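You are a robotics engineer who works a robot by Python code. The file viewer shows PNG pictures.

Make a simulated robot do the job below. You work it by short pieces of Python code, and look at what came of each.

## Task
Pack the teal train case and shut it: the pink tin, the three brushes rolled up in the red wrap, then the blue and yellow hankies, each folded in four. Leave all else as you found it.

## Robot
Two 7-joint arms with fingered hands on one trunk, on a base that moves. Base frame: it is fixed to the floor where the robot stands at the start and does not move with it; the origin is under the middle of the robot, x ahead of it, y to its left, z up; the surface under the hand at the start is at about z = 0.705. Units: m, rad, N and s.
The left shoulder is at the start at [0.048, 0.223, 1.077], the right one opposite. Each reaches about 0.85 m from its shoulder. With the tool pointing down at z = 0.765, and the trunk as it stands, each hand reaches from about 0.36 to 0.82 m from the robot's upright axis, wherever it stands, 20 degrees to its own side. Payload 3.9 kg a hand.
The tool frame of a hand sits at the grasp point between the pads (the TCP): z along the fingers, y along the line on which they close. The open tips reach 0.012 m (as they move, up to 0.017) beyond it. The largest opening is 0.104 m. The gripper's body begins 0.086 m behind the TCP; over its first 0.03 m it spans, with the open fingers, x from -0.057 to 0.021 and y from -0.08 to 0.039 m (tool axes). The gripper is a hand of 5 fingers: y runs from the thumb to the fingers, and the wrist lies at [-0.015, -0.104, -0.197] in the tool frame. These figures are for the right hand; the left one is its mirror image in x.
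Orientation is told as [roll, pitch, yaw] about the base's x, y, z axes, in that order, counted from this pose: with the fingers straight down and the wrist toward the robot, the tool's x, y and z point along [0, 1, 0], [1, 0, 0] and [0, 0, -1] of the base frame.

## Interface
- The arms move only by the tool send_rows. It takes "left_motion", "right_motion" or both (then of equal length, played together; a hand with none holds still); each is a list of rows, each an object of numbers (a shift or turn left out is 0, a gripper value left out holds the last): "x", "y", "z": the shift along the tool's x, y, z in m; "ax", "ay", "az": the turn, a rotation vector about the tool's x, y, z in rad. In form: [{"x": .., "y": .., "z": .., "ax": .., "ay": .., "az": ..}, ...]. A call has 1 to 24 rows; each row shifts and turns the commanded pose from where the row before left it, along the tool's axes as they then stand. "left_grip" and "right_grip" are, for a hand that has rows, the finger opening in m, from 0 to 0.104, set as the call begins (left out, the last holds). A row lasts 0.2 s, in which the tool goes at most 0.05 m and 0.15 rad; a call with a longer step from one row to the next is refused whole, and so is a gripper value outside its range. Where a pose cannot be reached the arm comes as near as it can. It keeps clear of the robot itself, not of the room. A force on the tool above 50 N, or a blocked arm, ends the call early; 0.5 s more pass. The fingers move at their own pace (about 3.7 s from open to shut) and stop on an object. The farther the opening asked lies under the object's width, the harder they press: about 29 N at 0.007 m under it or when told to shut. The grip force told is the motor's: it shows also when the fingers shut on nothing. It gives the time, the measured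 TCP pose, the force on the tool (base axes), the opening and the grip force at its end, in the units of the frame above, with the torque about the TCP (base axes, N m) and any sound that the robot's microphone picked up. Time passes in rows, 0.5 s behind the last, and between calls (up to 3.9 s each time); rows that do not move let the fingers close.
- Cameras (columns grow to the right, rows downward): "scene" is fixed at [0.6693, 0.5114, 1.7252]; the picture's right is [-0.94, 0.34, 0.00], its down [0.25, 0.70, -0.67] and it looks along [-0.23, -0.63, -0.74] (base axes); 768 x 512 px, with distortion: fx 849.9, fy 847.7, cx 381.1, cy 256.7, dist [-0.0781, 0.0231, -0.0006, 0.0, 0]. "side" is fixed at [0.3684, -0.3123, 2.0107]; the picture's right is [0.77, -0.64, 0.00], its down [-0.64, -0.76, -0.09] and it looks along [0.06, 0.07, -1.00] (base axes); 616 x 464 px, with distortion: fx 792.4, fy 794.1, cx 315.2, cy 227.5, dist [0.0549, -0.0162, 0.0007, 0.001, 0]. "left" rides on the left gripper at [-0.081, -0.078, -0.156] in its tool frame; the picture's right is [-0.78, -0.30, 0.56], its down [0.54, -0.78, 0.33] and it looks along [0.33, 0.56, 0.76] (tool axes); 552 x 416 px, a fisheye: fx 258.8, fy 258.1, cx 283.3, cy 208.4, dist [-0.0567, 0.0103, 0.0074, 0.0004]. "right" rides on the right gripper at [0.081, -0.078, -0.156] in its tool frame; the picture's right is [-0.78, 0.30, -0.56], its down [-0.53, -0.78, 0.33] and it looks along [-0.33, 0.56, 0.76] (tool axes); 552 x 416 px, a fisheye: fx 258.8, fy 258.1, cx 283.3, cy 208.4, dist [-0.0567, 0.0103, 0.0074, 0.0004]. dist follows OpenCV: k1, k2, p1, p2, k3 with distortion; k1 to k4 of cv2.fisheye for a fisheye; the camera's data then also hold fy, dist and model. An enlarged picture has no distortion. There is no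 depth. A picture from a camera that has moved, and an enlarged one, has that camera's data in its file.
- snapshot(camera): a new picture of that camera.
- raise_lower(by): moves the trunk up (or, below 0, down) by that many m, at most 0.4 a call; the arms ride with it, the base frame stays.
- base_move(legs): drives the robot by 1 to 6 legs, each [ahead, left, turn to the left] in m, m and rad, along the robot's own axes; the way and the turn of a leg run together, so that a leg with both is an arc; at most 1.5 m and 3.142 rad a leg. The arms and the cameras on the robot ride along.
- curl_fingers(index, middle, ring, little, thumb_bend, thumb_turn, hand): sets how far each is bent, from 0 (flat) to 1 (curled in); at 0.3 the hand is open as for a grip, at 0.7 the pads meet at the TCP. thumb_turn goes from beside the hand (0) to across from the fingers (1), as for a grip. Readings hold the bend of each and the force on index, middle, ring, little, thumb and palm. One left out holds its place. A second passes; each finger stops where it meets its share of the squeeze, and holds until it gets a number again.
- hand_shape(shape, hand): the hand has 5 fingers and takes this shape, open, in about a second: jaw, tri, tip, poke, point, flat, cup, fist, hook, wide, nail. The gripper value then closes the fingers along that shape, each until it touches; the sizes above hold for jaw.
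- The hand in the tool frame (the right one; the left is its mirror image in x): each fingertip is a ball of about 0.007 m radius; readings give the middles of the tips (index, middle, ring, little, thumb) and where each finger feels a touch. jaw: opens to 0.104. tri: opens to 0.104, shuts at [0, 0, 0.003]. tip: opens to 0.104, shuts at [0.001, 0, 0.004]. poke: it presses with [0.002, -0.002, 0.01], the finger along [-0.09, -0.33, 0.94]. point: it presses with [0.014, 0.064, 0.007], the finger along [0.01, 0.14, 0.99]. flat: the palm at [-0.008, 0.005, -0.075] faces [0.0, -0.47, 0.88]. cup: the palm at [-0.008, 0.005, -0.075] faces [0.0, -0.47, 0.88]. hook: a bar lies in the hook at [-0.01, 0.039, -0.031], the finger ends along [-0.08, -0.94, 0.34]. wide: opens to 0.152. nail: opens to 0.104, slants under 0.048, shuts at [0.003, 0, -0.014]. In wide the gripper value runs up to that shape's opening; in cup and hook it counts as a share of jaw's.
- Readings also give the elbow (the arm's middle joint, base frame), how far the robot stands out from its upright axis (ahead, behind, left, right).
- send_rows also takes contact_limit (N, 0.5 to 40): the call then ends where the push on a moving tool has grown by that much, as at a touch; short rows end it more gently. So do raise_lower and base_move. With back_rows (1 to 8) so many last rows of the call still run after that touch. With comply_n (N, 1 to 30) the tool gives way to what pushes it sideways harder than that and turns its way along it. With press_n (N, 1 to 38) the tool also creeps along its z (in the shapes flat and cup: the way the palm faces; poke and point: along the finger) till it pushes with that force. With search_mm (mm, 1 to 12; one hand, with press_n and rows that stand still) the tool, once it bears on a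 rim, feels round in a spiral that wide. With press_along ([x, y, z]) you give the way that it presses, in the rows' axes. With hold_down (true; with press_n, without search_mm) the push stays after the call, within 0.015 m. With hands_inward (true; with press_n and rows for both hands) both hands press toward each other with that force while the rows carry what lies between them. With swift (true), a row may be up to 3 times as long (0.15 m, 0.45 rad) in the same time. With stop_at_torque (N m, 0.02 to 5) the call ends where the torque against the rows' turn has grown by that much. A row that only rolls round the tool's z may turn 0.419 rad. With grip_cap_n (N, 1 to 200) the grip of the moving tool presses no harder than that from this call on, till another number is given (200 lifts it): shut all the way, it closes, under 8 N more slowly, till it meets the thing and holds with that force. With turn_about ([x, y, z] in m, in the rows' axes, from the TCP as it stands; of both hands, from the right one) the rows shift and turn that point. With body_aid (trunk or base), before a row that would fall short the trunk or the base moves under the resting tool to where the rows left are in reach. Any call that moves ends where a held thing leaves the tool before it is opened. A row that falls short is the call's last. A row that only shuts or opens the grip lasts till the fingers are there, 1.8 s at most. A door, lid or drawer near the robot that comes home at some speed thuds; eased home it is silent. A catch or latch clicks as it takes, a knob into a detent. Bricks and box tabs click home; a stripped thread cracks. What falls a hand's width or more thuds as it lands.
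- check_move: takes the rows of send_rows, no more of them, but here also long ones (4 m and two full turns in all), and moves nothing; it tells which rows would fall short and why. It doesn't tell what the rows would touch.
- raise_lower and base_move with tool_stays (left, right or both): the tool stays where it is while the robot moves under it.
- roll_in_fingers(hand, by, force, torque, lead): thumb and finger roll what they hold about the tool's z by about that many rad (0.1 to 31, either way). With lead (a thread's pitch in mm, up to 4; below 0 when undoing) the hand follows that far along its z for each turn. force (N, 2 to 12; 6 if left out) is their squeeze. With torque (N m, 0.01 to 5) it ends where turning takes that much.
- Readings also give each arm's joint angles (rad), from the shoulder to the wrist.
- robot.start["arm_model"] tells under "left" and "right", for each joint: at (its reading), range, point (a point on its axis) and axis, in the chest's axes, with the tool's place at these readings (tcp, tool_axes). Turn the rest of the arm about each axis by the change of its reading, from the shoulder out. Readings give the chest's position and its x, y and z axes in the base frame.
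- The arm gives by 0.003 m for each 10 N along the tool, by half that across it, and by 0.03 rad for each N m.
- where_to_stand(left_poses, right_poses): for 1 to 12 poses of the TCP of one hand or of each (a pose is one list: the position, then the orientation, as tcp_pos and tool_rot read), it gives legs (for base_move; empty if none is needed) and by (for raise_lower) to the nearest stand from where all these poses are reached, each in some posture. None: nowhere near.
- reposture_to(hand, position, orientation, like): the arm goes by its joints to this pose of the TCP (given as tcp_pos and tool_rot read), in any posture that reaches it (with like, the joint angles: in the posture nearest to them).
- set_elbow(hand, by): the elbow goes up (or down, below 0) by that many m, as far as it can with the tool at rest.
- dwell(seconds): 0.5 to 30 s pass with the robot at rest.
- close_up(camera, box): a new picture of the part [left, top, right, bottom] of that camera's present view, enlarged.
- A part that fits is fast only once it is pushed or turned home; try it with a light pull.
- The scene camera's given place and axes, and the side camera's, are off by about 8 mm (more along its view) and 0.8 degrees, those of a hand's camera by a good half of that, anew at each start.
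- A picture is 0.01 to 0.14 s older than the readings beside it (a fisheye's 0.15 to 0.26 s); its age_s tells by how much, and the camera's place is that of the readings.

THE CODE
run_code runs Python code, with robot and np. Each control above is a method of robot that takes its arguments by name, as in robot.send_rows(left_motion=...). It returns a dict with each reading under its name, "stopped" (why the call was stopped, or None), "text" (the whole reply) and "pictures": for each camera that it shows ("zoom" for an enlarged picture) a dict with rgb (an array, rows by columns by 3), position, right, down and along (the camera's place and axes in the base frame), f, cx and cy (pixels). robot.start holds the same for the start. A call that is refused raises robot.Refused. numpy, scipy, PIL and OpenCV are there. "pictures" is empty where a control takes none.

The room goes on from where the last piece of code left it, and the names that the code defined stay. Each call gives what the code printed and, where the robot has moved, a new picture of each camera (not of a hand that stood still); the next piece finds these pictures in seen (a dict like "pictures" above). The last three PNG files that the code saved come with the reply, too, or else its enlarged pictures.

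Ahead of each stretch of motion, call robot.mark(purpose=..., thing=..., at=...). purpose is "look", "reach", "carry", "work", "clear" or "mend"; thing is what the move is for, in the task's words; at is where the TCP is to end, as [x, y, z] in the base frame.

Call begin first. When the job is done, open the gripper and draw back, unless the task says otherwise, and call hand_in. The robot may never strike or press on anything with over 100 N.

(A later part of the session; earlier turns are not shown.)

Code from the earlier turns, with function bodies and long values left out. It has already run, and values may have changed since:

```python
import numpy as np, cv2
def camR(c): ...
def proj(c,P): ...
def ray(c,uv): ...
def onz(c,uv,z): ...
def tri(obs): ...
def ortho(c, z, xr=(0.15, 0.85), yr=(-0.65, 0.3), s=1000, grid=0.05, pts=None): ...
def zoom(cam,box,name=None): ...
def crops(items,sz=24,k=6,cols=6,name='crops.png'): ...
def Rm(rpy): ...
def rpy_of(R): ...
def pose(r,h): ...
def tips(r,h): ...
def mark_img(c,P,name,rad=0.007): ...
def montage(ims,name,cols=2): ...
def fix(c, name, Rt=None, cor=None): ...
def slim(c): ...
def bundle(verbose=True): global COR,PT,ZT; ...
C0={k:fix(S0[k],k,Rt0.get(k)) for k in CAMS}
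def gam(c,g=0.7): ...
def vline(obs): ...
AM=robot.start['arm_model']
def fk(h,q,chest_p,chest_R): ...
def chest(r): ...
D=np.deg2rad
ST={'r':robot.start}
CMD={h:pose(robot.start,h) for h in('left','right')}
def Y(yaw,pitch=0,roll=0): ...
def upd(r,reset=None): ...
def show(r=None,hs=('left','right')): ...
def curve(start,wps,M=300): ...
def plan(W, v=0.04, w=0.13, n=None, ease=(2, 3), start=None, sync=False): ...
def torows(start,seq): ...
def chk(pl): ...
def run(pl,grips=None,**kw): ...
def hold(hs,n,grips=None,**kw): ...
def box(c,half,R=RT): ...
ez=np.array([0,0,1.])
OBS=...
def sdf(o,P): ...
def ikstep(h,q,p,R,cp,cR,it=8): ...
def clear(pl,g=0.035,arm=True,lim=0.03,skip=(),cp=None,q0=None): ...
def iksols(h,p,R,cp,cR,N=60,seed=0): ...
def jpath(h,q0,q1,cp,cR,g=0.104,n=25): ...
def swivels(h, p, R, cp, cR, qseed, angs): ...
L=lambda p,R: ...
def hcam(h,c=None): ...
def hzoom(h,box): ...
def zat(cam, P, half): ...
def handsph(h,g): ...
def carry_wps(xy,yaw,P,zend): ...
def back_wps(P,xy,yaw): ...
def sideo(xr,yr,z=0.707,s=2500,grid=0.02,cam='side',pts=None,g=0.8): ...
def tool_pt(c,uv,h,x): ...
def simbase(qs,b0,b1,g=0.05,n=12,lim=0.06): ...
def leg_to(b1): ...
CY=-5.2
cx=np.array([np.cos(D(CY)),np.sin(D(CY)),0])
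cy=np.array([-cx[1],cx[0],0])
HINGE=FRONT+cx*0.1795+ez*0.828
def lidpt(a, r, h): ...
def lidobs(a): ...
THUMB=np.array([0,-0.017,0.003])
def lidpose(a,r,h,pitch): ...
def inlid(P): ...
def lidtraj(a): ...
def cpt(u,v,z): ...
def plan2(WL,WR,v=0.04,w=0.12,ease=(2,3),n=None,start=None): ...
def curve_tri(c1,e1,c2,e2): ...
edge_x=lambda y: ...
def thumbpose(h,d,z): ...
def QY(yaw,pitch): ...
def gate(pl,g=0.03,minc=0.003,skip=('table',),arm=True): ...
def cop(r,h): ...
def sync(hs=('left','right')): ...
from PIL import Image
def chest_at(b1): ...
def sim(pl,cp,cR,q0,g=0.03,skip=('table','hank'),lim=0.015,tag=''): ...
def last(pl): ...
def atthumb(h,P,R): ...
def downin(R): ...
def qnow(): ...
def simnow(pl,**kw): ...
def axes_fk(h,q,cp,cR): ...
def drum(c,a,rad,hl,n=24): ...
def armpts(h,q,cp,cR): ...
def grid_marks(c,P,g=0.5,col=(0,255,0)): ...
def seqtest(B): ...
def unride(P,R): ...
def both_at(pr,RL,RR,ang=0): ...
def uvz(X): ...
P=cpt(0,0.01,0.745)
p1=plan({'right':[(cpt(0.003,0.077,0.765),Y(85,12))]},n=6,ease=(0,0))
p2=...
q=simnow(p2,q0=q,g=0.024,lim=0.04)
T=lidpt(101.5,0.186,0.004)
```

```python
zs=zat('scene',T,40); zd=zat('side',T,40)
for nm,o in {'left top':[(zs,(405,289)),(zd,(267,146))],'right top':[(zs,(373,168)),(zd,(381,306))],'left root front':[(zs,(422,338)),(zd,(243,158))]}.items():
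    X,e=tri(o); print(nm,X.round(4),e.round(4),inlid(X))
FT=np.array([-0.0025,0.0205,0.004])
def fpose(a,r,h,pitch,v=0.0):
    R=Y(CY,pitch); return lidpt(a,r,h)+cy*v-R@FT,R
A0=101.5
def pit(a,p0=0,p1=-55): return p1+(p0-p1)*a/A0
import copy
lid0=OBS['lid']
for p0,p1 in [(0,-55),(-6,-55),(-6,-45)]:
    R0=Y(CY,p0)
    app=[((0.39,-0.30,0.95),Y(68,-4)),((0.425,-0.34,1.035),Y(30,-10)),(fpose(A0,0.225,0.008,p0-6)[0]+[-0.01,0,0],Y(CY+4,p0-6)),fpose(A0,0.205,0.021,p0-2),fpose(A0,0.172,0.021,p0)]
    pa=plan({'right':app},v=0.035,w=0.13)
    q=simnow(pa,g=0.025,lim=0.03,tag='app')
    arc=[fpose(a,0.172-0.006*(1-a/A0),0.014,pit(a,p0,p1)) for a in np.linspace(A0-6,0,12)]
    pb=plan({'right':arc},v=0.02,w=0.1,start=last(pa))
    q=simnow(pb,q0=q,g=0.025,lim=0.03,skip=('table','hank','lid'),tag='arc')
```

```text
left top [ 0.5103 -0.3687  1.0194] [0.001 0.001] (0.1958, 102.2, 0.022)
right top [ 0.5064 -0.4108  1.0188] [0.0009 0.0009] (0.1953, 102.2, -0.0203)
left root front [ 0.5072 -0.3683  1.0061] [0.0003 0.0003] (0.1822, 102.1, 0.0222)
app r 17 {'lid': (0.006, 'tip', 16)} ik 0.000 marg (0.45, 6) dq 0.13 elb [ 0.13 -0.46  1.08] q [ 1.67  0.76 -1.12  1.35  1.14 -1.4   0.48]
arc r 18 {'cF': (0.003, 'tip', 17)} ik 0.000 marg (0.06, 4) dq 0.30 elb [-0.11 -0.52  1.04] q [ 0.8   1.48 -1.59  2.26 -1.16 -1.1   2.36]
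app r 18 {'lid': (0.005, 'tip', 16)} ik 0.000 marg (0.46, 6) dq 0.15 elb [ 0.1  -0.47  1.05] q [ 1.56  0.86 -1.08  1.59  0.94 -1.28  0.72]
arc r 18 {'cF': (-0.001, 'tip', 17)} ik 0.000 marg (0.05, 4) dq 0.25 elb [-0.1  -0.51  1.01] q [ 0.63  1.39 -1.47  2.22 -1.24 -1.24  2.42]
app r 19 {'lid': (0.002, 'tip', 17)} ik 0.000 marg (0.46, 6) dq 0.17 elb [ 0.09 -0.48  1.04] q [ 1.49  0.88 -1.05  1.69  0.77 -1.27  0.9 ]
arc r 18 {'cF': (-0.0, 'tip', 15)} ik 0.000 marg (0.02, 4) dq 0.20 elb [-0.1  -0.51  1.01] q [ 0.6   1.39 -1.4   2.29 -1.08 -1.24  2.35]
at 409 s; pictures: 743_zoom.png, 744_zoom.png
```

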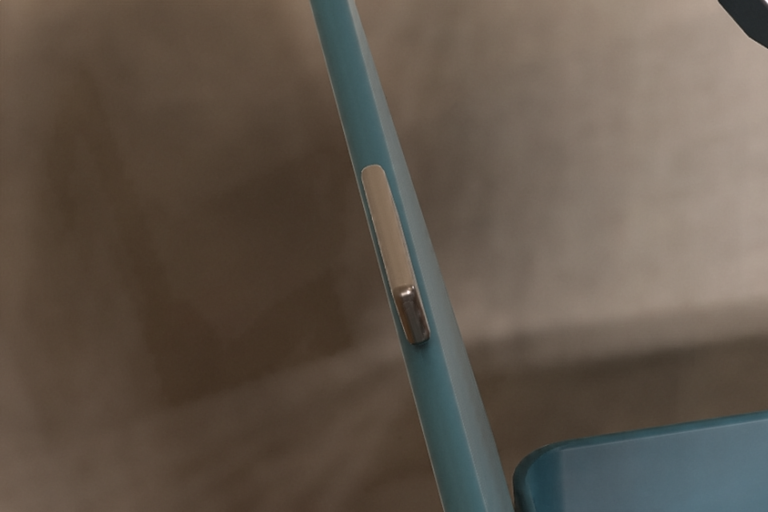

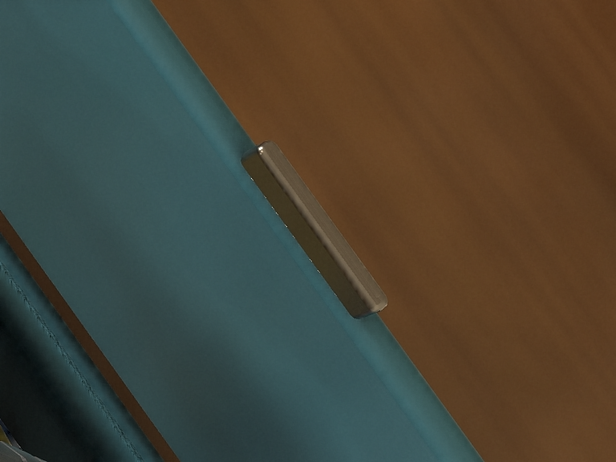

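```python
A0=101.3
def arcW(p0,p1,a_end=0,n=12):
    return [fpose(a,0.173-0.005*(1-a/A0),0.014,pit(a,p0,p1)) for a in np.linspace(A0-6,a_end,n)]
for B in [(-0.155,0.05,-0.221),(-0.19,0.058,-0.221),(-0.19,0.02,-0.18)]:
    cp,cR,ride=chest_at(B); print('B',B,leg_to(B))
    simbase(qnow(),ST['r']['robot x, y, heading'],B,g=0.03)
    st={'right':ride(*CMD['right'])}
    for p0,p1 in [(0,-55),(0,-62)]:
        app=[(st['right'][0]+[0.03,-0.01,0.07],Y(66,-4)),((0.41,-0.335,1.035),Y(28,-10)),(fpose(A0,0.228,0.012,p0-6)[0]+[-0.008,0,0],Y(CY+3,p0-6)),fpose(A0,0.208,0.023,p0-2),fpose(A0,0.173,0.023,p0)]
        pa=plan({'right':app},v=0.035,w=0.13,start=st)
        q=sim(pa,cp,cR,qnow(),g=0.025,lim=0.03,tag='app')
        pb=plan({'right':arcW(p0,p1)},v=0.02,w=0.1,start=last(pa))
        q=sim(pb,cp,cR,q,g=0.025,lim=0.03,skip=('table','hank','lid'),tag='arc')
print(AM['right']['range'])
```

```text
B (-0.155, 0.05, -0.221) [-0.0856001215451303, -0.00037308371569782134, 0.0]
{('right', 'cL'): (0.047, 'tip', 1.0), ('right', 'lid'): (0.048, 'pip', 0.0), ('right', 'cF'): (0.034, 'tip', 0.91)} {'left': (array([0.404, 0.209, 0.946]), array([0.119, 0.535, 1.041])), 'right': (array([ 0.303, -0.277,  0.874]), array([ 0.022, -0.443,  1.006]))}
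app r 19 {'lid': (0.003, 'tip', 17)} ik 0.000 marg (0.46, 6) dq 0.16 elb [ 0.08 -0.4   1.07] q [ 1.64  0.61 -1.14  1.13  0.88 -1.19  0.64]
arc r 18 {'cF': (-0.004, 'tip', 15)} ik 0.000 marg (0.3, 4) dq 0.21 elb [-0.15 -0.48  0.95] q [ 0.56  1.16 -1.18  1.97 -1.2  -1.13  2.44]
app r 19 {'lid': (0.003, 'tip', 17)} ik 0.000 marg (0.46, 6) dq 0.16 elb [ 0.08 -0.4   1.07] q [ 1.64  0.61 -1.14  1.13  0.88 -1.19  0.64]
arc r 18 {'cF': (-0.008, 'tip', 15)} ik 0.000 marg (0.32, 4) dq 0.22 elb [-0.15 -0.47  0.93] q [ 0.52  1.09 -1.16  1.87 -1.36 -1.2   2.55]
B (-0.19, 0.058, -0.221) [-0.12150252044798472, -0.00023984325518230077, 0.0]
{('right', 'cL'): (0.046, 'tip', 0.91), ('right', 'lid'): (0.048, 'pip', 0.0), ('right', 'cF'): (0.034, 'tip', 0.64)} {'left': (array([0.369, 0.217, 0.946]), array([0.084, 0.543, 1.041])), 'right': (array([ 0.268, -0.269,  0.874]), array([-0.013, -0.435,  1.006]))}
app r 19 {'lid': (0.003, 'tip', 17)} ik 0.000 marg (0.46, 6) dq 0.18 elb [ 0.07 -0.37  1.08] q [ 1.69  0.49 -1.16  0.86  0.91 -1.09  0.53]
arc r 18 {'cF': (-0.004, 'tip', 15)} ik 0.000 marg (0.42, 4) dq 0.20 elb [-0.17 -0.46  0.93] q [ 0.57  1.08 -1.1   1.87 -1.19 -1.03  2.43]
app r 19 {'lid': (0.003, 'tip', 17)} ik 0.000 marg (0.46, 6) dq 0.18 elb [ 0.07 -0.37  1.08] q [ 1.69  0.49 -1.16  0.86  0.91 -1.09  0.53]
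arc r 18 {'cF': (-0.008, 'tip', 15)} ik 0.000 marg (0.44, 4) dq 0.22 elb [-0.17 -0.45  0.91] q [ 0.54  1.02 -1.07  1.77 -1.36 -1.09  2.56]
B (-0.19, 0.02, -0.18) [-0.11392183128386248, -0.0349903669645801, 0.04100000000000001]
{('right', 'cL'): (0.054, 'tip', 0.0), ('right', 'lid'): (0.048, 'pip', 0.0), ('right', 'cF'): (0.034, 'tip', 0.73)} {'left': (array([0.362, 0.202, 0.946]), array([0.064, 0.516, 1.041])), 'right': (array([ 0.281, -0.288,  0.874]), array([ 0.007, -0.465,  1.006]))}
app r 19 {'lid': (0.003, 'tip', 17)} ik 0.000 marg (0.46, 6) dq 0.17 elb [ 0.08 -0.41  1.07] q [ 1.66  0.54 -1.15  1.02  0.85 -1.17  0.65]
arc r 18 {'cF': (-0.004, 'tip', 15)} ik 0.000 marg (0.33, 4) dq 0.19 elb [-0.15 -0.5   0.93] q [ 0.62  1.09 -1.21  1.95 -1.14 -1.16  2.36]
app r 19 {'lid': (0.003, 'tip', 17)} ik 0.000 marg (0.46, 6) dq 0.17 elb [ 0.08 -0.41  1.07] q [ 1.66  0.54 -1.15  1.02  0.85 -1.17  0.65]
arc r 18 {'cF': (-0.008, 'tip', 15)} ik 0.000 marg (0.35, 4) dq 0.20 elb [-0.14 -0.49  0.91] q [ 0.59  1.03 -1.2   1.85 -1.3  -1.23  2.47]
[[-1.15192, 2.96706], [-0.40143, 2.56563], [-2.56563, 2.56563], [0.03491, 2.51327], [-2.86234, 2.86234], [-2.00713, 2.00713], [-3.00197, 3.00197]]
at 409 s; pictures: none, as the robot has not moved
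```

```python
print(OBS['cF']); 
n_,A_,r_=handsph('right',0.025)
for a,b,c in zip(n_,A_,r_): print(a,b.round(3),c)
r=ST['r'];p,R=pose(r,'right'); TT=(tips(r,'right')-p)@R; print(TT.round(4))
def lid_rh(P,a):
    d=P-HINGE;a=D(a);return np.array([d@(-cx*np.cos(a)+ez*np.sin(a)),d@(cx*np.sin(a)+ez*np.cos(a)),d@cy]).round(4)
for a in (101,80,60,40,20,10,5,0):
    p,R=fpose(a,0.173-0.005*(1-a/A0),0.015,pit(a,0,-55))
    print(a,'thumb',lid_rh(p+R@TT[4],a),'index',lid_rh(p+R@TT[0],a),'ring',lid_rh(p+R@TT[2],a))
```

```text
('box', array([ 0.2929, -0.371 ,  0.766 ]), array([0.003, 0.157, 0.061]), array([[ 0.9959,  0.0906,  0.    ],
       [-0.0906,  0.9959,  0.    ],
       [ 0.    ,  0.    ,  1.    ]]))
wrist [-0.015 -0.104 -0.197] 0.06
flange [-0.015 -0.062 -0.142] 0.04
palm [-0.005 -0.025 -0.105] 0.03
palm [-0.03  -0.025 -0.105] 0.03
palm [ 0.     0.015 -0.075] 0.022
palm [-0.038  0.012 -0.078] 0.022
cam [ 0.086 -0.086 -0.167] 0.028
cam [ 0.045 -0.08  -0.165] 0.015
thenar [ 0.003 -0.045 -0.085] 0.022
thumb [ 0.    -0.036 -0.04 ] 0.013
pip [ 0.008  0.041 -0.04 ] 0.011
pip [-0.012  0.046 -0.04 ] 0.011
pip [-0.048  0.041 -0.05 ] 0.011
tip [0.006 0.02  0.005] 0.007
tip [-0.011  0.02   0.005] 0.007
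tip [ 0.    -0.02   0.005] 0.007
[[ 0.006   0.0192  0.0047]
 [-0.0105  0.0194  0.0037]
 [-0.0271  0.02    0.0008]
 [-0.0417  0.0224 -0.0114]
 [ 0.0003 -0.02    0.0028]]
101 thumb [ 0.1588 -0.0206  0.0135] index [0.1725 0.0163 0.0085] ring [ 0.1738  0.007  -0.0235]
80 thumb [ 0.1638 -0.0224  0.0135] index [0.1713 0.0162 0.0085] ring [ 0.1741  0.0073 -0.0235]
60 thumb [ 0.1689 -0.0232  0.0135] index [0.1701 0.0161 0.0085] ring [ 0.1743  0.0077 -0.0235]
40 thumb [ 0.174  -0.0231  0.0135] index [0.169  0.0159 0.0085] ring [ 0.1744  0.0083 -0.0235]
20 thumb [ 0.179  -0.022   0.0135] index [0.1678 0.0158 0.0085] ring [ 0.1744  0.0091 -0.0235]
10 thumb [ 0.1815 -0.021   0.0135] index [0.1673 0.0157 0.0085] ring [ 0.1744  0.0096 -0.0235]
5 thumb [ 0.1826 -0.0205  0.0135] index [0.167  0.0156 0.0085] ring [ 0.1744  0.0098 -0.0235]
0 thumb [ 0.1838 -0.0199  0.0135] index [0.1667 0.0156 0.0085] ring [ 0.1743  0.01   -0.0235]
at 409 s; pictures: none, as the robot has not moved
```

```python
print(CY, FT, cx, cy, ez); print(Y(CY,0).round(3)); print(Y(-5.2,0).round(3)); print(fpose(101,0.173,0.015,0)); print(D, D(180))
```

```text
-5.2 [-0.0025  0.0205  0.004 ] [ 0.9959 -0.0906  0.    ] [0.0906 0.9959 0.    ] [0. 0. 1.]
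[[ 0.353  0.914  0.202]
 [ 0.935 -0.351 -0.047]
 [ 0.028  0.206 -0.978]]
[[ 0.353  0.914  0.202]
 [ 0.935 -0.351 -0.047]
 [ 0.028  0.206 -0.978]]
(array([ 0.496 , -0.3815,  0.9947]), array([[ 0.3527,  0.9136,  0.2024],
       [ 0.9353, -0.3507, -0.0468],
       [ 0.0282,  0.2058, -0.9782]]))
<ufunc 'deg2rad'> 3.141592653589793
at 409 s; pictures: none, as the robot has not moved
```

```python
R0=np.array([[0,1,0],[1,0,0],[0,0,-1]],float)
import dis,types
mine={'a','z','WL','WR','pl','pl2','q','q2','r','both','pL','pR','dv','W','W2','cp','cR','A','rr','c','P','RL','RR','p1','p2','zs','zl','zr','zd','k','kr','X','T','FT','A0','lid0','p0','app','pa','pb','arc','B','ride','st','n_','A_','r_','b','TT','p','R','e','o','nm','names','rad','Pp','s','f','h','obs','name','pit','fpose'}
def gl(code):
    s={i.argval for i in dis.get_instructions(code) if i.opname=='LOAD_GLOBAL'}
    for k_ in code.co_consts:
        if isinstance(k_,types.CodeType): s|=gl(k_)
    return s
for nme,fn in list(globals().items()):
    if isinstance(fn,types.FunctionType) and fn.__globals__ is globals():
        x_=gl(fn.__code__)&mine
        if x_: print(nme,x_)
print(Y(85,2).round(3)); print(pose(ST['r'],'right')[1].round(3)); print(CMD['right'][1].round(3))
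p,R=pose(ST['r'],'right'); TT=(tips(ST['r'],'right')-p)@R; print(TT.round(4))
for a in (101,80,60,40,20,10,5,0):
    p,R=fpose(a,0.173-0.005*(1-a/A0),0.015,pit(a,0,-55))
    print(a,'thumb',lid_rh(p+R@TT[4],a),'index',lid_rh(p+R@TT[0],a),'ring',lid_rh(p+R@TT[2],a))
```

```text
pit {'A0'}
seqtest {'pa'}
unride {'B'}
both_at {'dv'}
fpose {'FT'}
arcW {'pit', 'A0', 'fpose'}
[[-0.996  0.087 -0.003]
 [ 0.087  0.996 -0.035]
 [ 0.    -0.035 -0.999]]
[[-0.996  0.089 -0.002]
 [ 0.089  0.995 -0.042]
 [-0.002 -0.042 -0.999]]
[[-0.996  0.087 -0.003]
 [ 0.087  0.996 -0.035]
 [-0.    -0.035 -0.999]]
[[ 0.006   0.0192  0.0047]
 [-0.0105  0.0194  0.0037]
 [-0.0271  0.02    0.0008]
 [-0.0417  0.0224 -0.0114]
 [ 0.0003 -0.02    0.0028]]
101 thumb [ 0.1663 -0.025   0.0028] index [0.172  0.0139 0.0085] ring [ 0.176   0.0139 -0.0246]
80 thumb [ 0.172  -0.0255  0.0028] index [0.1712 0.0137 0.0085] ring [ 0.1751  0.0144 -0.0246]
60 thumb [ 0.1775 -0.025   0.0028] index [0.1704 0.0136 0.0085] ring [ 0.1742  0.0149 -0.0246]
40 thumb [ 0.1828 -0.0234  0.0028] index [0.1697 0.0136 0.0085] ring [ 0.1732  0.0154 -0.0246]
20 thumb [ 0.1877 -0.0209  0.0028] index [0.1689 0.0135 0.0085] ring [ 0.1721  0.0159 -0.0246]
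10 thumb [ 0.19   -0.0193  0.0028] index [0.1685 0.0135 0.0085] ring [ 0.1715  0.0162 -0.0246]
5 thumb [ 0.1911 -0.0184  0.0028] index [0.1684 0.0135 0.0085] ring [ 0.1712  0.0163 -0.0246]
0 thumb [ 0.1922 -0.0175  0.0028] index [0.1682 0.0135 0.0085] ring [ 0.1709  0.0164 -0.0246]
at 409 s; pictures: none, as the robot has not moved
```

```python
def arcW(p0,p1,a_end=0,n=12):
    return [fpose(a,0.174-0.008*(1-a/A0),0.0155,pit(a,p0,p1)) for a in np.linspace(A0-6,a_end,n)]
b0=ST['r']['robot x, y, heading']
for Bq in [tuple(b0),(-0.15,0.049,-0.221),(-0.18,0.056,-0.221)]:
    cp,cR,ride=chest_at(Bq); print('B',Bq)
    st={'right':ride(*CMD['right'])}
    for p0,p1 in [(0,-55)]:
        app=[(st['right'][0]+[0.02,-0.01,0.07],Y(66,-4)),((0.42,-0.335,1.035),Y(28,-10)),(fpose(A0,0.228,0.018,p0-6)[0]+[-0.008,0,0],Y(CY+3,p0-6)),fpose(A0,0.208,0.024,p0-2),fpose(A0,0.174,0.024,p0)]
        pa=plan({'right':app},v=0.035,w=0.13,start=st)
        q=sim(pa,cp,cR,qnow(),g=0.025,lim=0.03,tag='app')
        pb=plan({'right':arcW(p0,p1)},v=0.02,w=0.1,start=last(pa))
        q=sim(pb,cp,cR,q,g=0.025,lim=0.03,skip=('table','hank','lid'),tag='arc')
```

```text
B (-0.0714, 0.0316, -0.221)
app r 16 {'lid': (0.007, 'tip', 14)} ik 0.000 marg (0.45, 6) dq 0.15 elb [ 0.13 -0.46  1.08] q [ 1.67  0.76 -1.11  1.31  1.19 -1.38  0.36]
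arc r 18 {'cF': (0.003, 'tip', 15)} ik 0.000 marg (0.08, 4) dq 0.34 elb [-0.11 -0.52  1.05] q [ 0.86  1.5  -1.65  2.25 -1.22 -1.04  2.35]
B (-0.15, 0.049, -0.221)
app r 16 {'lid': (0.007, 'tip', 14)} ik 0.000 marg (0.45, 6) dq 0.16 elb [ 0.11 -0.37  1.1 ] q [ 1.76  0.49 -1.16  0.75  1.22 -1.26  0.09]
arc r 18 {'cF': (0.003, 'tip', 15)} ik 0.000 marg (0.32, 4) dq 0.30 elb [-0.17 -0.49  1.  ] q [ 0.58  1.33 -1.12  2.06 -1.09 -0.8   2.26]
B (-0.18, 0.056, -0.221)
app r 16 {'lid': (0.007, 'tip', 14)} ik 0.007 marg (0.0, 4) dq 0.45 elb [ 0.12 -0.28  1.14] q [ 1.88  0.18 -1.15  0.07  1.29 -1.15 -0.26]
arc r 18 {'cF': (0.003, 'tip', 15)} ik 1.422 marg (0.0, 1) dq 4.15 elb [-0.43  0.03  1.01] q [-1.15 -0.4  -2.57  0.03 -2.86 -2.01  3.  ]
at 409 s; pictures: none, as the robot has not moved
```

```python
for Bq in [(-0.14,0.045,-0.221),(-0.15,0.0,-0.18),(-0.165,-0.02,-0.13),(-0.175,-0.05,-0.10)]:
    cp,cR,ride=chest_at(Bq); print('B',Bq,np.round(leg_to(Bq),3))
    simbase(qnow(),b0,Bq,g=0.03,lim=0.08)
    st={'right':ride(*CMD['right'])}
    for p0,p1 in [(-4,-55)]:
        app=[(st['right'][0]+[0.02,-0.01,0.07],Y(66,-4)),((0.42,-0.35,1.035),Y(28,-10)),(fpose(A0,0.228,0.018,p0-6)[0]+[-0.008,0,0],Y(CY+3,p0-6)),fpose(A0,0.208,0.024,p0-2),fpose(A0,0.174,0.024,p0)]
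        pa=plan({'right':app},v=0.035,w=0.13,start=st)
        q=sim(pa,cp,cR,qnow(),g=0.025,lim=0.05,tag='app')
        pb=plan({'right':arcW(p0,p1)},v=0.017,w=0.1,start=last(pa))
        q=sim(pb,cp,cR,q,g=0.025,lim=0.05,skip=('table','hank','lid','cL','cR','cB'),tag='arc')
```

```text
B (-0.14, 0.045, -0.221) [-0.07  -0.002  0.   ]
{('left', 'chest'): (0.069, 'tip', 1.0), ('right', 'rwall'): (0.068, 'elbow', 0.0), ('right', 'frame'): (0.063, 'elbow', 0.0), ('right', 'cB'): (0.075, 'tip', 0.0), ('right', 'cL'): (0.049, 'tip', 1.0), ('right', 'lid'): (0.048, 'pip', 0.0), ('right', 'cF'): (0.035, 'tip', 1.0)} {'left': (array([0.419, 0.204, 0.946]), array([0.134, 0.53 , 1.041])), 'right': (array([ 0.318, -0.282,  0.874]), array([ 0.037, -0.448,  1.006]))}
app r 16 {'cF': (0.048, 'tip', 0), 'lid': (0.006, 'tip', 14)} ik 0.000 marg (0.45, 6) dq 0.12 elb [ 0.1  -0.41  1.09] q [ 1.71  0.6  -1.15  0.97  1.18 -1.22  0.21]
arc r 21 {'cF': (0.003, 'tip', 18)} ik 0.000 marg (0.28, 4) dq 0.25 elb [-0.16 -0.5   1.  ] q [ 0.6   1.36 -1.17  2.09 -1.1  -0.84  2.27]
B (-0.15, 0.0, -0.18) [-0.071 -0.047  0.041]
{('left', 'chest'): (0.069, 'tip', 1.0), ('right', 'rwall'): (0.068, 'elbow', 0.0), ('right', 'frame'): (0.063, 'elbow', 0.0), ('right', 'cB'): (0.075, 'tip', 0.0), ('right', 'cL'): (0.054, 'tip', 0.0), ('right', 'lid'): (0.048, 'pip', 0.0), ('right', 'cF'): (0.036, 'tip', 1.0)} {'left': (array([0.402, 0.182, 0.946]), array([0.104, 0.496, 1.041])), 'right': (array([ 0.321, -0.308,  0.874]), array([ 0.047, -0.485,  1.006]))}
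app r 16 {'cF': (0.048, 'tip', 0), 'frame': (0.05, 'fore', 6), 'lid': (0.006, 'tip', 14)} ik 0.000 marg (0.45, 6) dq 0.13 elb [ 0.1  -0.44  1.08] q [ 1.7   0.61 -1.15  1.08  1.13 -1.25  0.34]
arc r 21 {'cF': (0.003, 'tip', 18)} ik 0.000 marg (0.2, 4) dq 0.21 elb [-0.14 -0.54  0.99] q [ 0.64  1.31 -1.24  2.17 -1.01 -0.96  2.12]
B (-0.165, -0.02, -0.13) [-0.083 -0.067  0.091]
{('left', 'chest'): (0.069, 'tip', 1.0), ('right', 'rwall'): (0.068, 'elbow', 0.27), ('right', 'frame'): (0.061, 'fore', 1.0), ('right', 'cB'): (0.075, 'tip', 0.0), ('right', 'cL'): (0.054, 'tip', 0.0), ('right', 'lid'): (0.048, 'pip', 0.0), ('right', 'cF'): (0.036, 'tip', 1.0)} {'left': (array([0.377, 0.189, 0.946]), array([0.064, 0.488, 1.041])), 'right': (array([ 0.321, -0.304,  0.874]), array([ 0.056, -0.494,  1.006]))}
app r 17 {'cF': (0.046, 'tip', 0), 'frame': (0.042, 'fore', 7), 'rwall': (0.048, 'fore', 6), 'lid': (0.006, 'tip', 15)} ik 0.000 marg (0.45, 6) dq 0.12 elb [ 0.11 -0.46  1.08] q [ 1.69  0.63 -1.15  1.09  1.1  -1.26  0.38]
arc r 21 {'cF': (0.003, 'tip', 18)} ik 0.000 marg (0.18, 4) dq 0.19 elb [-0.12 -0.56  0.99] q [ 0.67  1.3  -1.29  2.19 -0.98 -1.03  2.08]
B (-0.175, -0.05, -0.1) [-0.089 -0.097  0.121]
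{('left', 'chest'): (0.069, 'tip', 1.0), ('right', 'rwall'): (0.049, 'fore', 1.0), ('right', 'frame'): (0.041, 'fore', 1.0), ('right', 'cB'): (0.075, 'tip', 0.0), ('right', 'cL'): (0.054, 'tip', 0.0), ('right', 'lid'): (0.048, 'pip', 0.0), ('right', 'cF'): (0.035, 'tip', 1.0)} {'left': (array([0.361, 0.176, 0.946]), array([0.039, 0.465, 1.041])), 'right': (array([ 0.319, -0.319,  0.874]), array([ 0.06 , -0.518,  1.006]))}
app r 17 {'rwall': (0.03, 'fore', 5), 'frame': (0.024, 'fore', 4), 'cF': (0.045, 'tip', 0), 'lid': (0.006, 'tip', 15)} ik 0.000 marg (0.45, 6) dq 0.13 elb [ 0.11 -0.47  1.08] q [ 1.69  0.62 -1.15  1.12  1.07 -1.28  0.44]
arc r 21 {'frame': (0.045, 'fore', 2), 'cF': (0.003, 'tip', 18)} ik 0.000 marg (0.15, 4) dq 0.18 elb [-0.11 -0.58  0.98] q [ 0.7   1.24 -1.33  2.21 -0.93 -1.11  2.  ]
at 409 s; pictures: none, as the robot has not moved
```

```python
print(onz(C0['scene'],[(680,272),(722,325)],0.0))
PT0,PT1=-3,-55
robot.mark(purpose='reach',thing='lid of the teal train case',at=list(fpose(A0,0.174,0.024,PT0)[0]))
r=upd(robot.base_move(legs=[[-0.07,0,0]]),['left','right']); show()
assert not r['stopped']
app=[(CMD['right'][0]+[0.02,-0.01,0.07],Y(66,-4)),((0.42,-0.345,1.035),Y(28,-10)),(fpose(A0,0.230,0.020,PT0-5)[0]+[-0.006,0,0],Y(CY+2,PT0-5)),fpose(A0,0.212,0.024,PT0-2)]
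pa=plan({'right':app},v=0.035,w=0.13)
q=simnow(pa,g=0.025,lim=0.05); rr=chk(pa); assert 'every row is in reach' in rr['text']
r=run(pa); show(hs=['right'])
print([lid_rh(t,A0) for t in tips(r,'right')])
gam(zat('scene',T,50),0.7).save('a.png'); gam(zat('right',T,60),0.7).resize((800,800),Image.BICUBIC).save('b.png')
gam(zat('side',cpt(0,0,0.75),110),0.6).save('c.png')
```

```text
[[-0.6155 -0.6609  0.    ]
 [-0.6191 -0.4657  0.    ]]
t 411.1 stopped None base [-0.1348, 0.0496, -0.219] chest [-0.1269, 0.0457, 1.0817]
left [0.4217 0.2037 0.9452] [  0.  -11.9 -54.8] err [0. 0. 0.] F [0.1, 0.6, 0.1] w 0.0306 g 0.1 ff [0.1, 0.0, 0.1, 0.0, 0.0, 0.0] elbow [0.135, 0.529, 1.042] q [1.307, 1.253, -0.958, 1.897, 1.649, -0.983, -0.159]
right [ 0.3203 -0.2822  0.8716] [ 0.   2.4 84.9] err [0. 0. 0.] F [0.1, 0.0, 0.0] w 0.025 g 0.0 ff [0.0, 0.0, 0.0, 0.0, 0.0, 0.0] elbow [0.037, -0.448, 1.005] q [1.36, 0.798, -1.019, 1.419, 1.833, -1.564, -1.112]
 r 15 {'cF': (0.045, 'tip', 0), 'lid': (0.018, 'tip', 14)} ik 0.000 marg (0.45, 6) dq 0.11 elb [ 0.11 -0.39  1.11] q [ 1.78  0.56 -1.14  0.89  1.19 -1.25  0.16]
every row is in reach
right fingertips at the last pose, as now bent (base frame): [[0.53, -0.384, 1.032], [0.529, -0.401, 1.032], [0.528, -0.417, 1.035], [0.528, -0.432, 1.048], [0.491, -0.386, 1.029]]
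t 414.7 stopped None base [-0.1348, 0.0495, -0.219] chest [-0.1274, 0.0459, 1.0826]
right [ 0.5108 -0.3884  1.034 ] [ 0.  -5.1 -5.3] err [-0.7 -0.   0.6] F [0.3, -0.1, 0.4] w 0.025 g 0.1 ff [0.0, 0.0, 0.1, 0.1, 0.1, 0.1] elbow [0.106, -0.397, 1.107] q [1.773, 0.557, -1.126, 0.902, 1.18, -1.257, 0.171]
[array([0.2115, 0.0221, 0.0084]), array([ 0.2125,  0.022 , -0.0081]), array([ 0.2154,  0.0217, -0.0247]), array([ 0.2278,  0.0206, -0.0393]), array([ 0.2022, -0.016 ,  0.0028])]
at 415 s; pictures: scene, right, left, side, a.png, b.png, c.png
```

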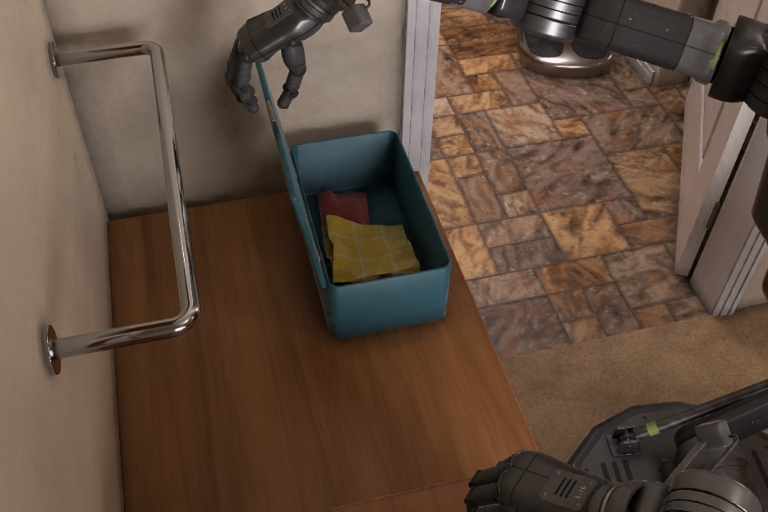

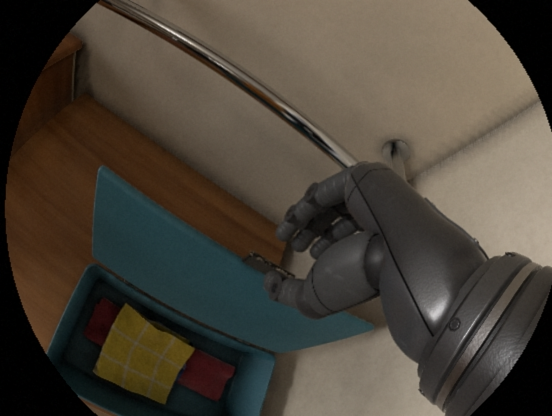

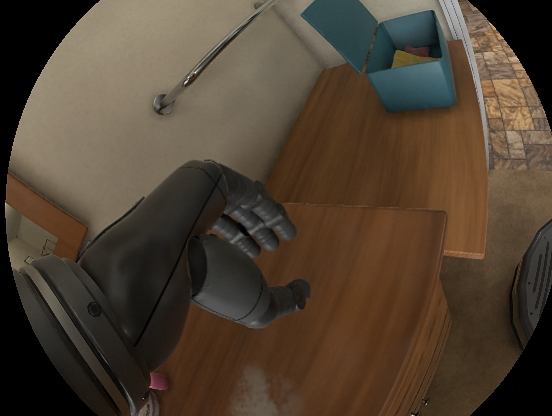

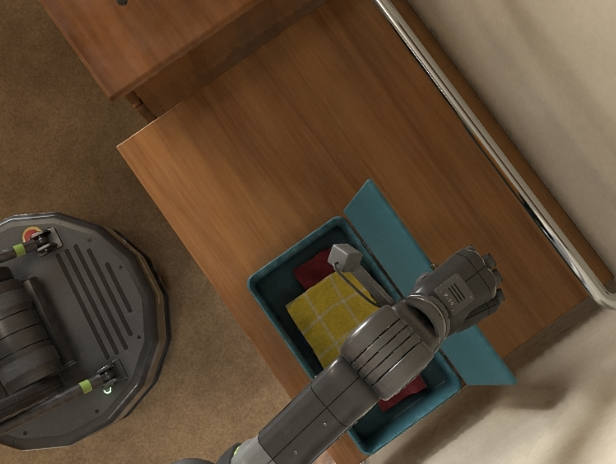

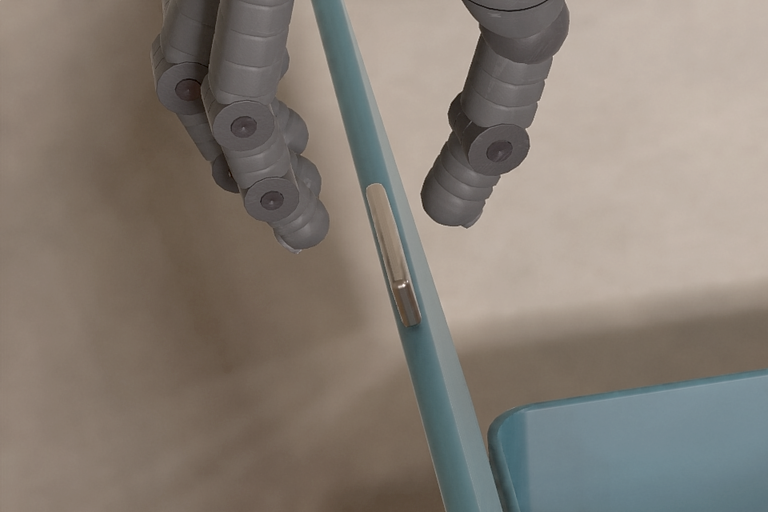

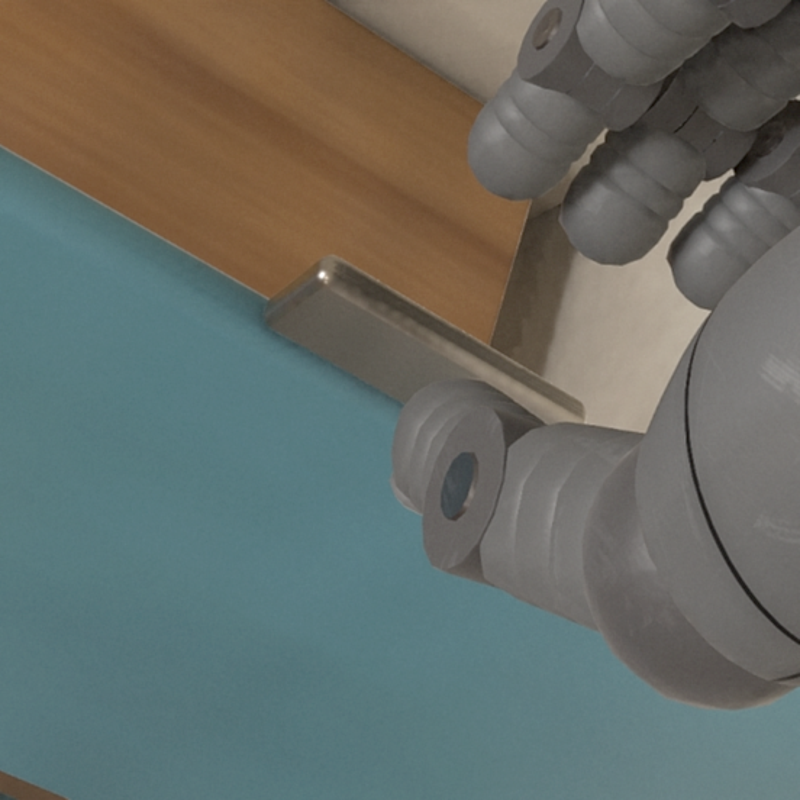

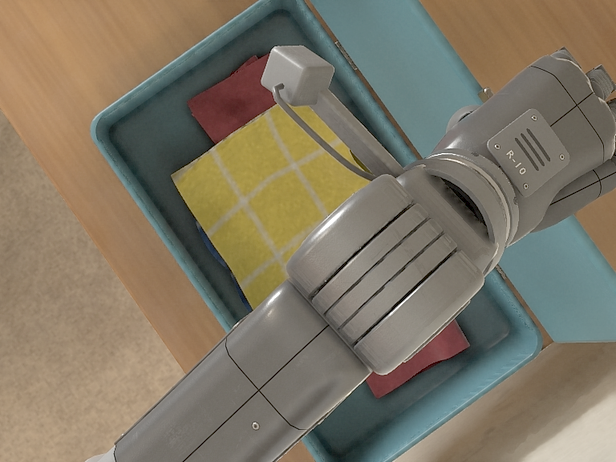

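```python
gam(zat('right',cpt(0,0.0,0.74),85),0.55).resize((900,900),Image.BICUBIC).save('a.png')
gam(zat('scene',cpt(0,0.0,0.74),65),0.55).save('b.png')
gam(zat('left',cpt(0,0.0,0.76),35),0.6).resize((700,700),Image.BICUBIC).save('c.png')
```

```text
at 415 s; pictures: a.png, b.png, c.png
```

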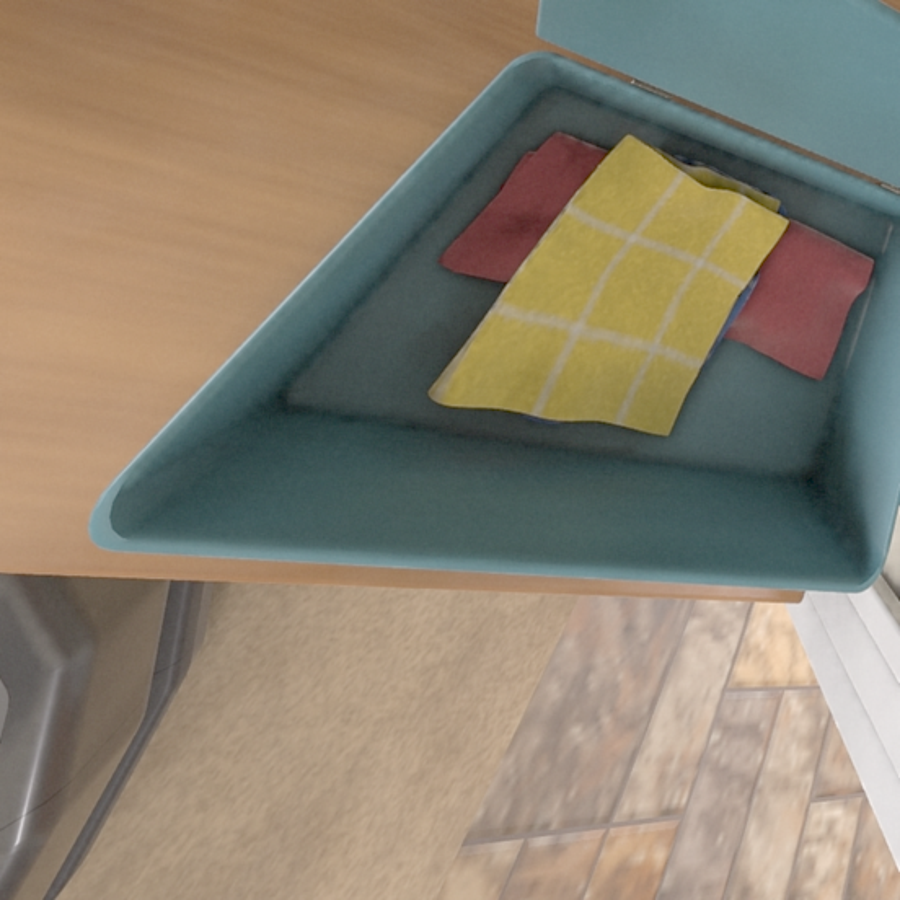

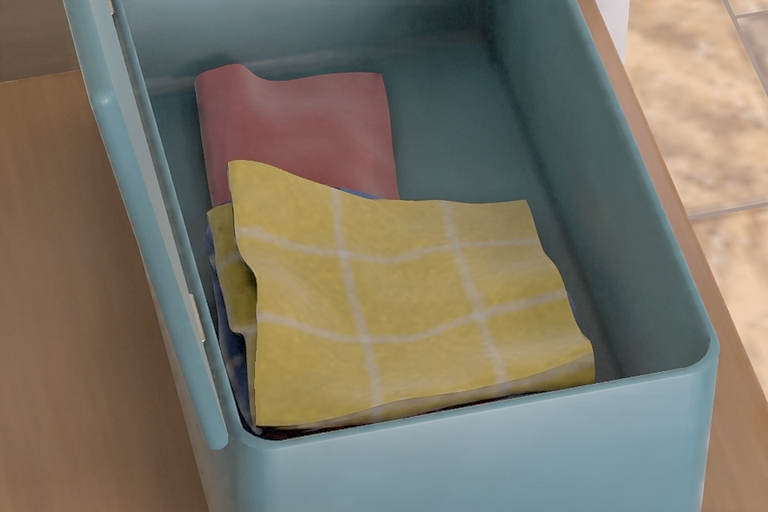

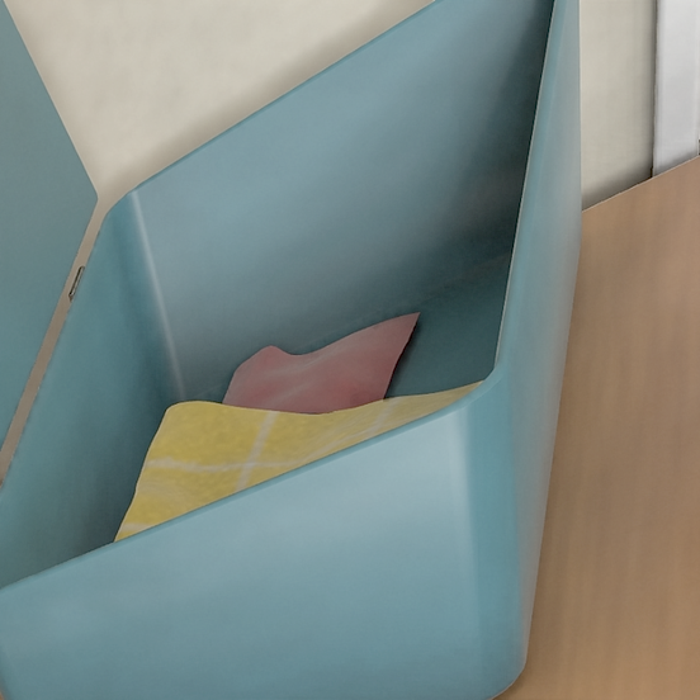

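```python
def lp(a,h=0.0165): return fpose(a,0.174-0.0075*(1-a/A0),h,pit(a,PT0,PT1))
W=[fpose(A0,0.190,0.024,PT0-1),fpose(A0,0.176,0.021,PT0)]+[lp(a) for a in np.linspace(A0-5,12,12)]
pb=plan({'right':W},v=0.015,w=0.1,ease=(2,3))
q=simnow(pb,g=0.025,lim=0.04,skip=('table','hank','lid')); rr=chk(pb); assert 'every row is in reach' in rr['text']
print(len(pb['right']))
robot.mark(purpose='work',thing='lid of the teal train case',at=list(lp(0)[0]))
r=run(pb); show(hs=['right']); print(r['text'][:900])
print([lid_rh(t,12) for t in tips(r,'right')])
P=lidpt(12,0.18,0.004)
gam(zat('scene',P,60),0.7).save('a.png'); gam(zat('right',P,70),0.7).resize((800,800),Image.BICUBIC).save('b.png')
gam(zat('left',cpt(-0.03,0.05,0.83),45),0.7).resize((800,800),Image.BICUBIC).save('c.png')
```

```text
r 23 {'cF': (0.016, 'tip', 22)} ik 0.000 marg (0.28, 4) dq 0.23 elb [-0.17 -0.5   1.03] q [ 0.7   1.44 -1.12  2.19 -0.76 -0.72  2.06]
every row is in reach
right fingertips at the last pose, as now bent (base frame): [[0.307, -0.363, 0.878], [0.305, -0.38, 0.878], [0.302, -0.396, 0.881], [0.292, -0.41, 0.891], [0.28, -0.367, 0.85]]
23
t 420.5 stopped None base [-0.1348, 0.0496, -0.219] chest [-0.1284, 0.0455, 1.081]
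right [ 0.2908 -0.3678  0.8673] [  0.  -48.7  -5.2] err [-0.5  0.6  1.2] F [4.6, -2.1, 1.5] w 0.0237 g 0.0 ff [0.0, 0.0, 0.0, 0.0, 0.1, 0.1] elbow [-0.171, -0.504, 1.031] q [0.686, 1.445, -1.089, 2.208, -0.728, -0.719, 2.025]
clock: 420.5
left_tcp_pos: [0.4204, 0.2035, 0.9462]
left_tool_rot: [0.002, -0.208, -0.956]
left_wrist_force: [0.0, 0.6, 0.2]
left_wrist_torque: [-0.04, 0.01, -0.03]
left_grip_width: 0.0306
left_grasp_force: 0.1
left_shape: jaw
left_bend: [0.58, 0.59, 0.59, 0.58, 0.58, 1.0]
left_finger forces: [0.1, 0.1, 0.0, 0.1, 0.0, 0.0]
left_fingertips: [[-0.0068, 0.0211, 0.0042], [0.0118, 0.0221, 0.0044], [0.0269, 0.0233, 0.0003], [0.043, 0.0255, -0.0122], [-0.0006, -0.0238, 0.0035]]
left_joint angles: [1.309, 1.253, -0.958, 1.897, 1.651, -0.986, -0.159]
left_elbow: [0.135, 0.529, 1.041]
right_tcp_pos: [0.2908, -0.3678, 0.8673]
right_tool_rot: [0.0, -0.85, -0.091]
right_wrist_force: [4.6, -2.1, 1.5]
right_wrist_torque: [0.08, 0.37, 0.33]
right_grip_width: 0.0237
right_grasp_force: 0.0
right_shape: jaw
right_bend: [0.61, 0.61, 0.61, 0.61, 0.6, 1.0]
right_finger forces: [0.0, 0.0, 0.0, 0.0, 0.1, 0.1]
r
[array([0.1682, 0.016 , 0.009 ]), array([ 0.1689,  0.0167, -0.0075]), array([ 0.1721,  0.0181, -0.0246]), array([ 0.1806,  0.0267, -0.0387]), array([ 0.189 , -0.0172,  0.0033])]
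at 420 s; pictures: scene, right, side, a.png, b.png, c.png
```

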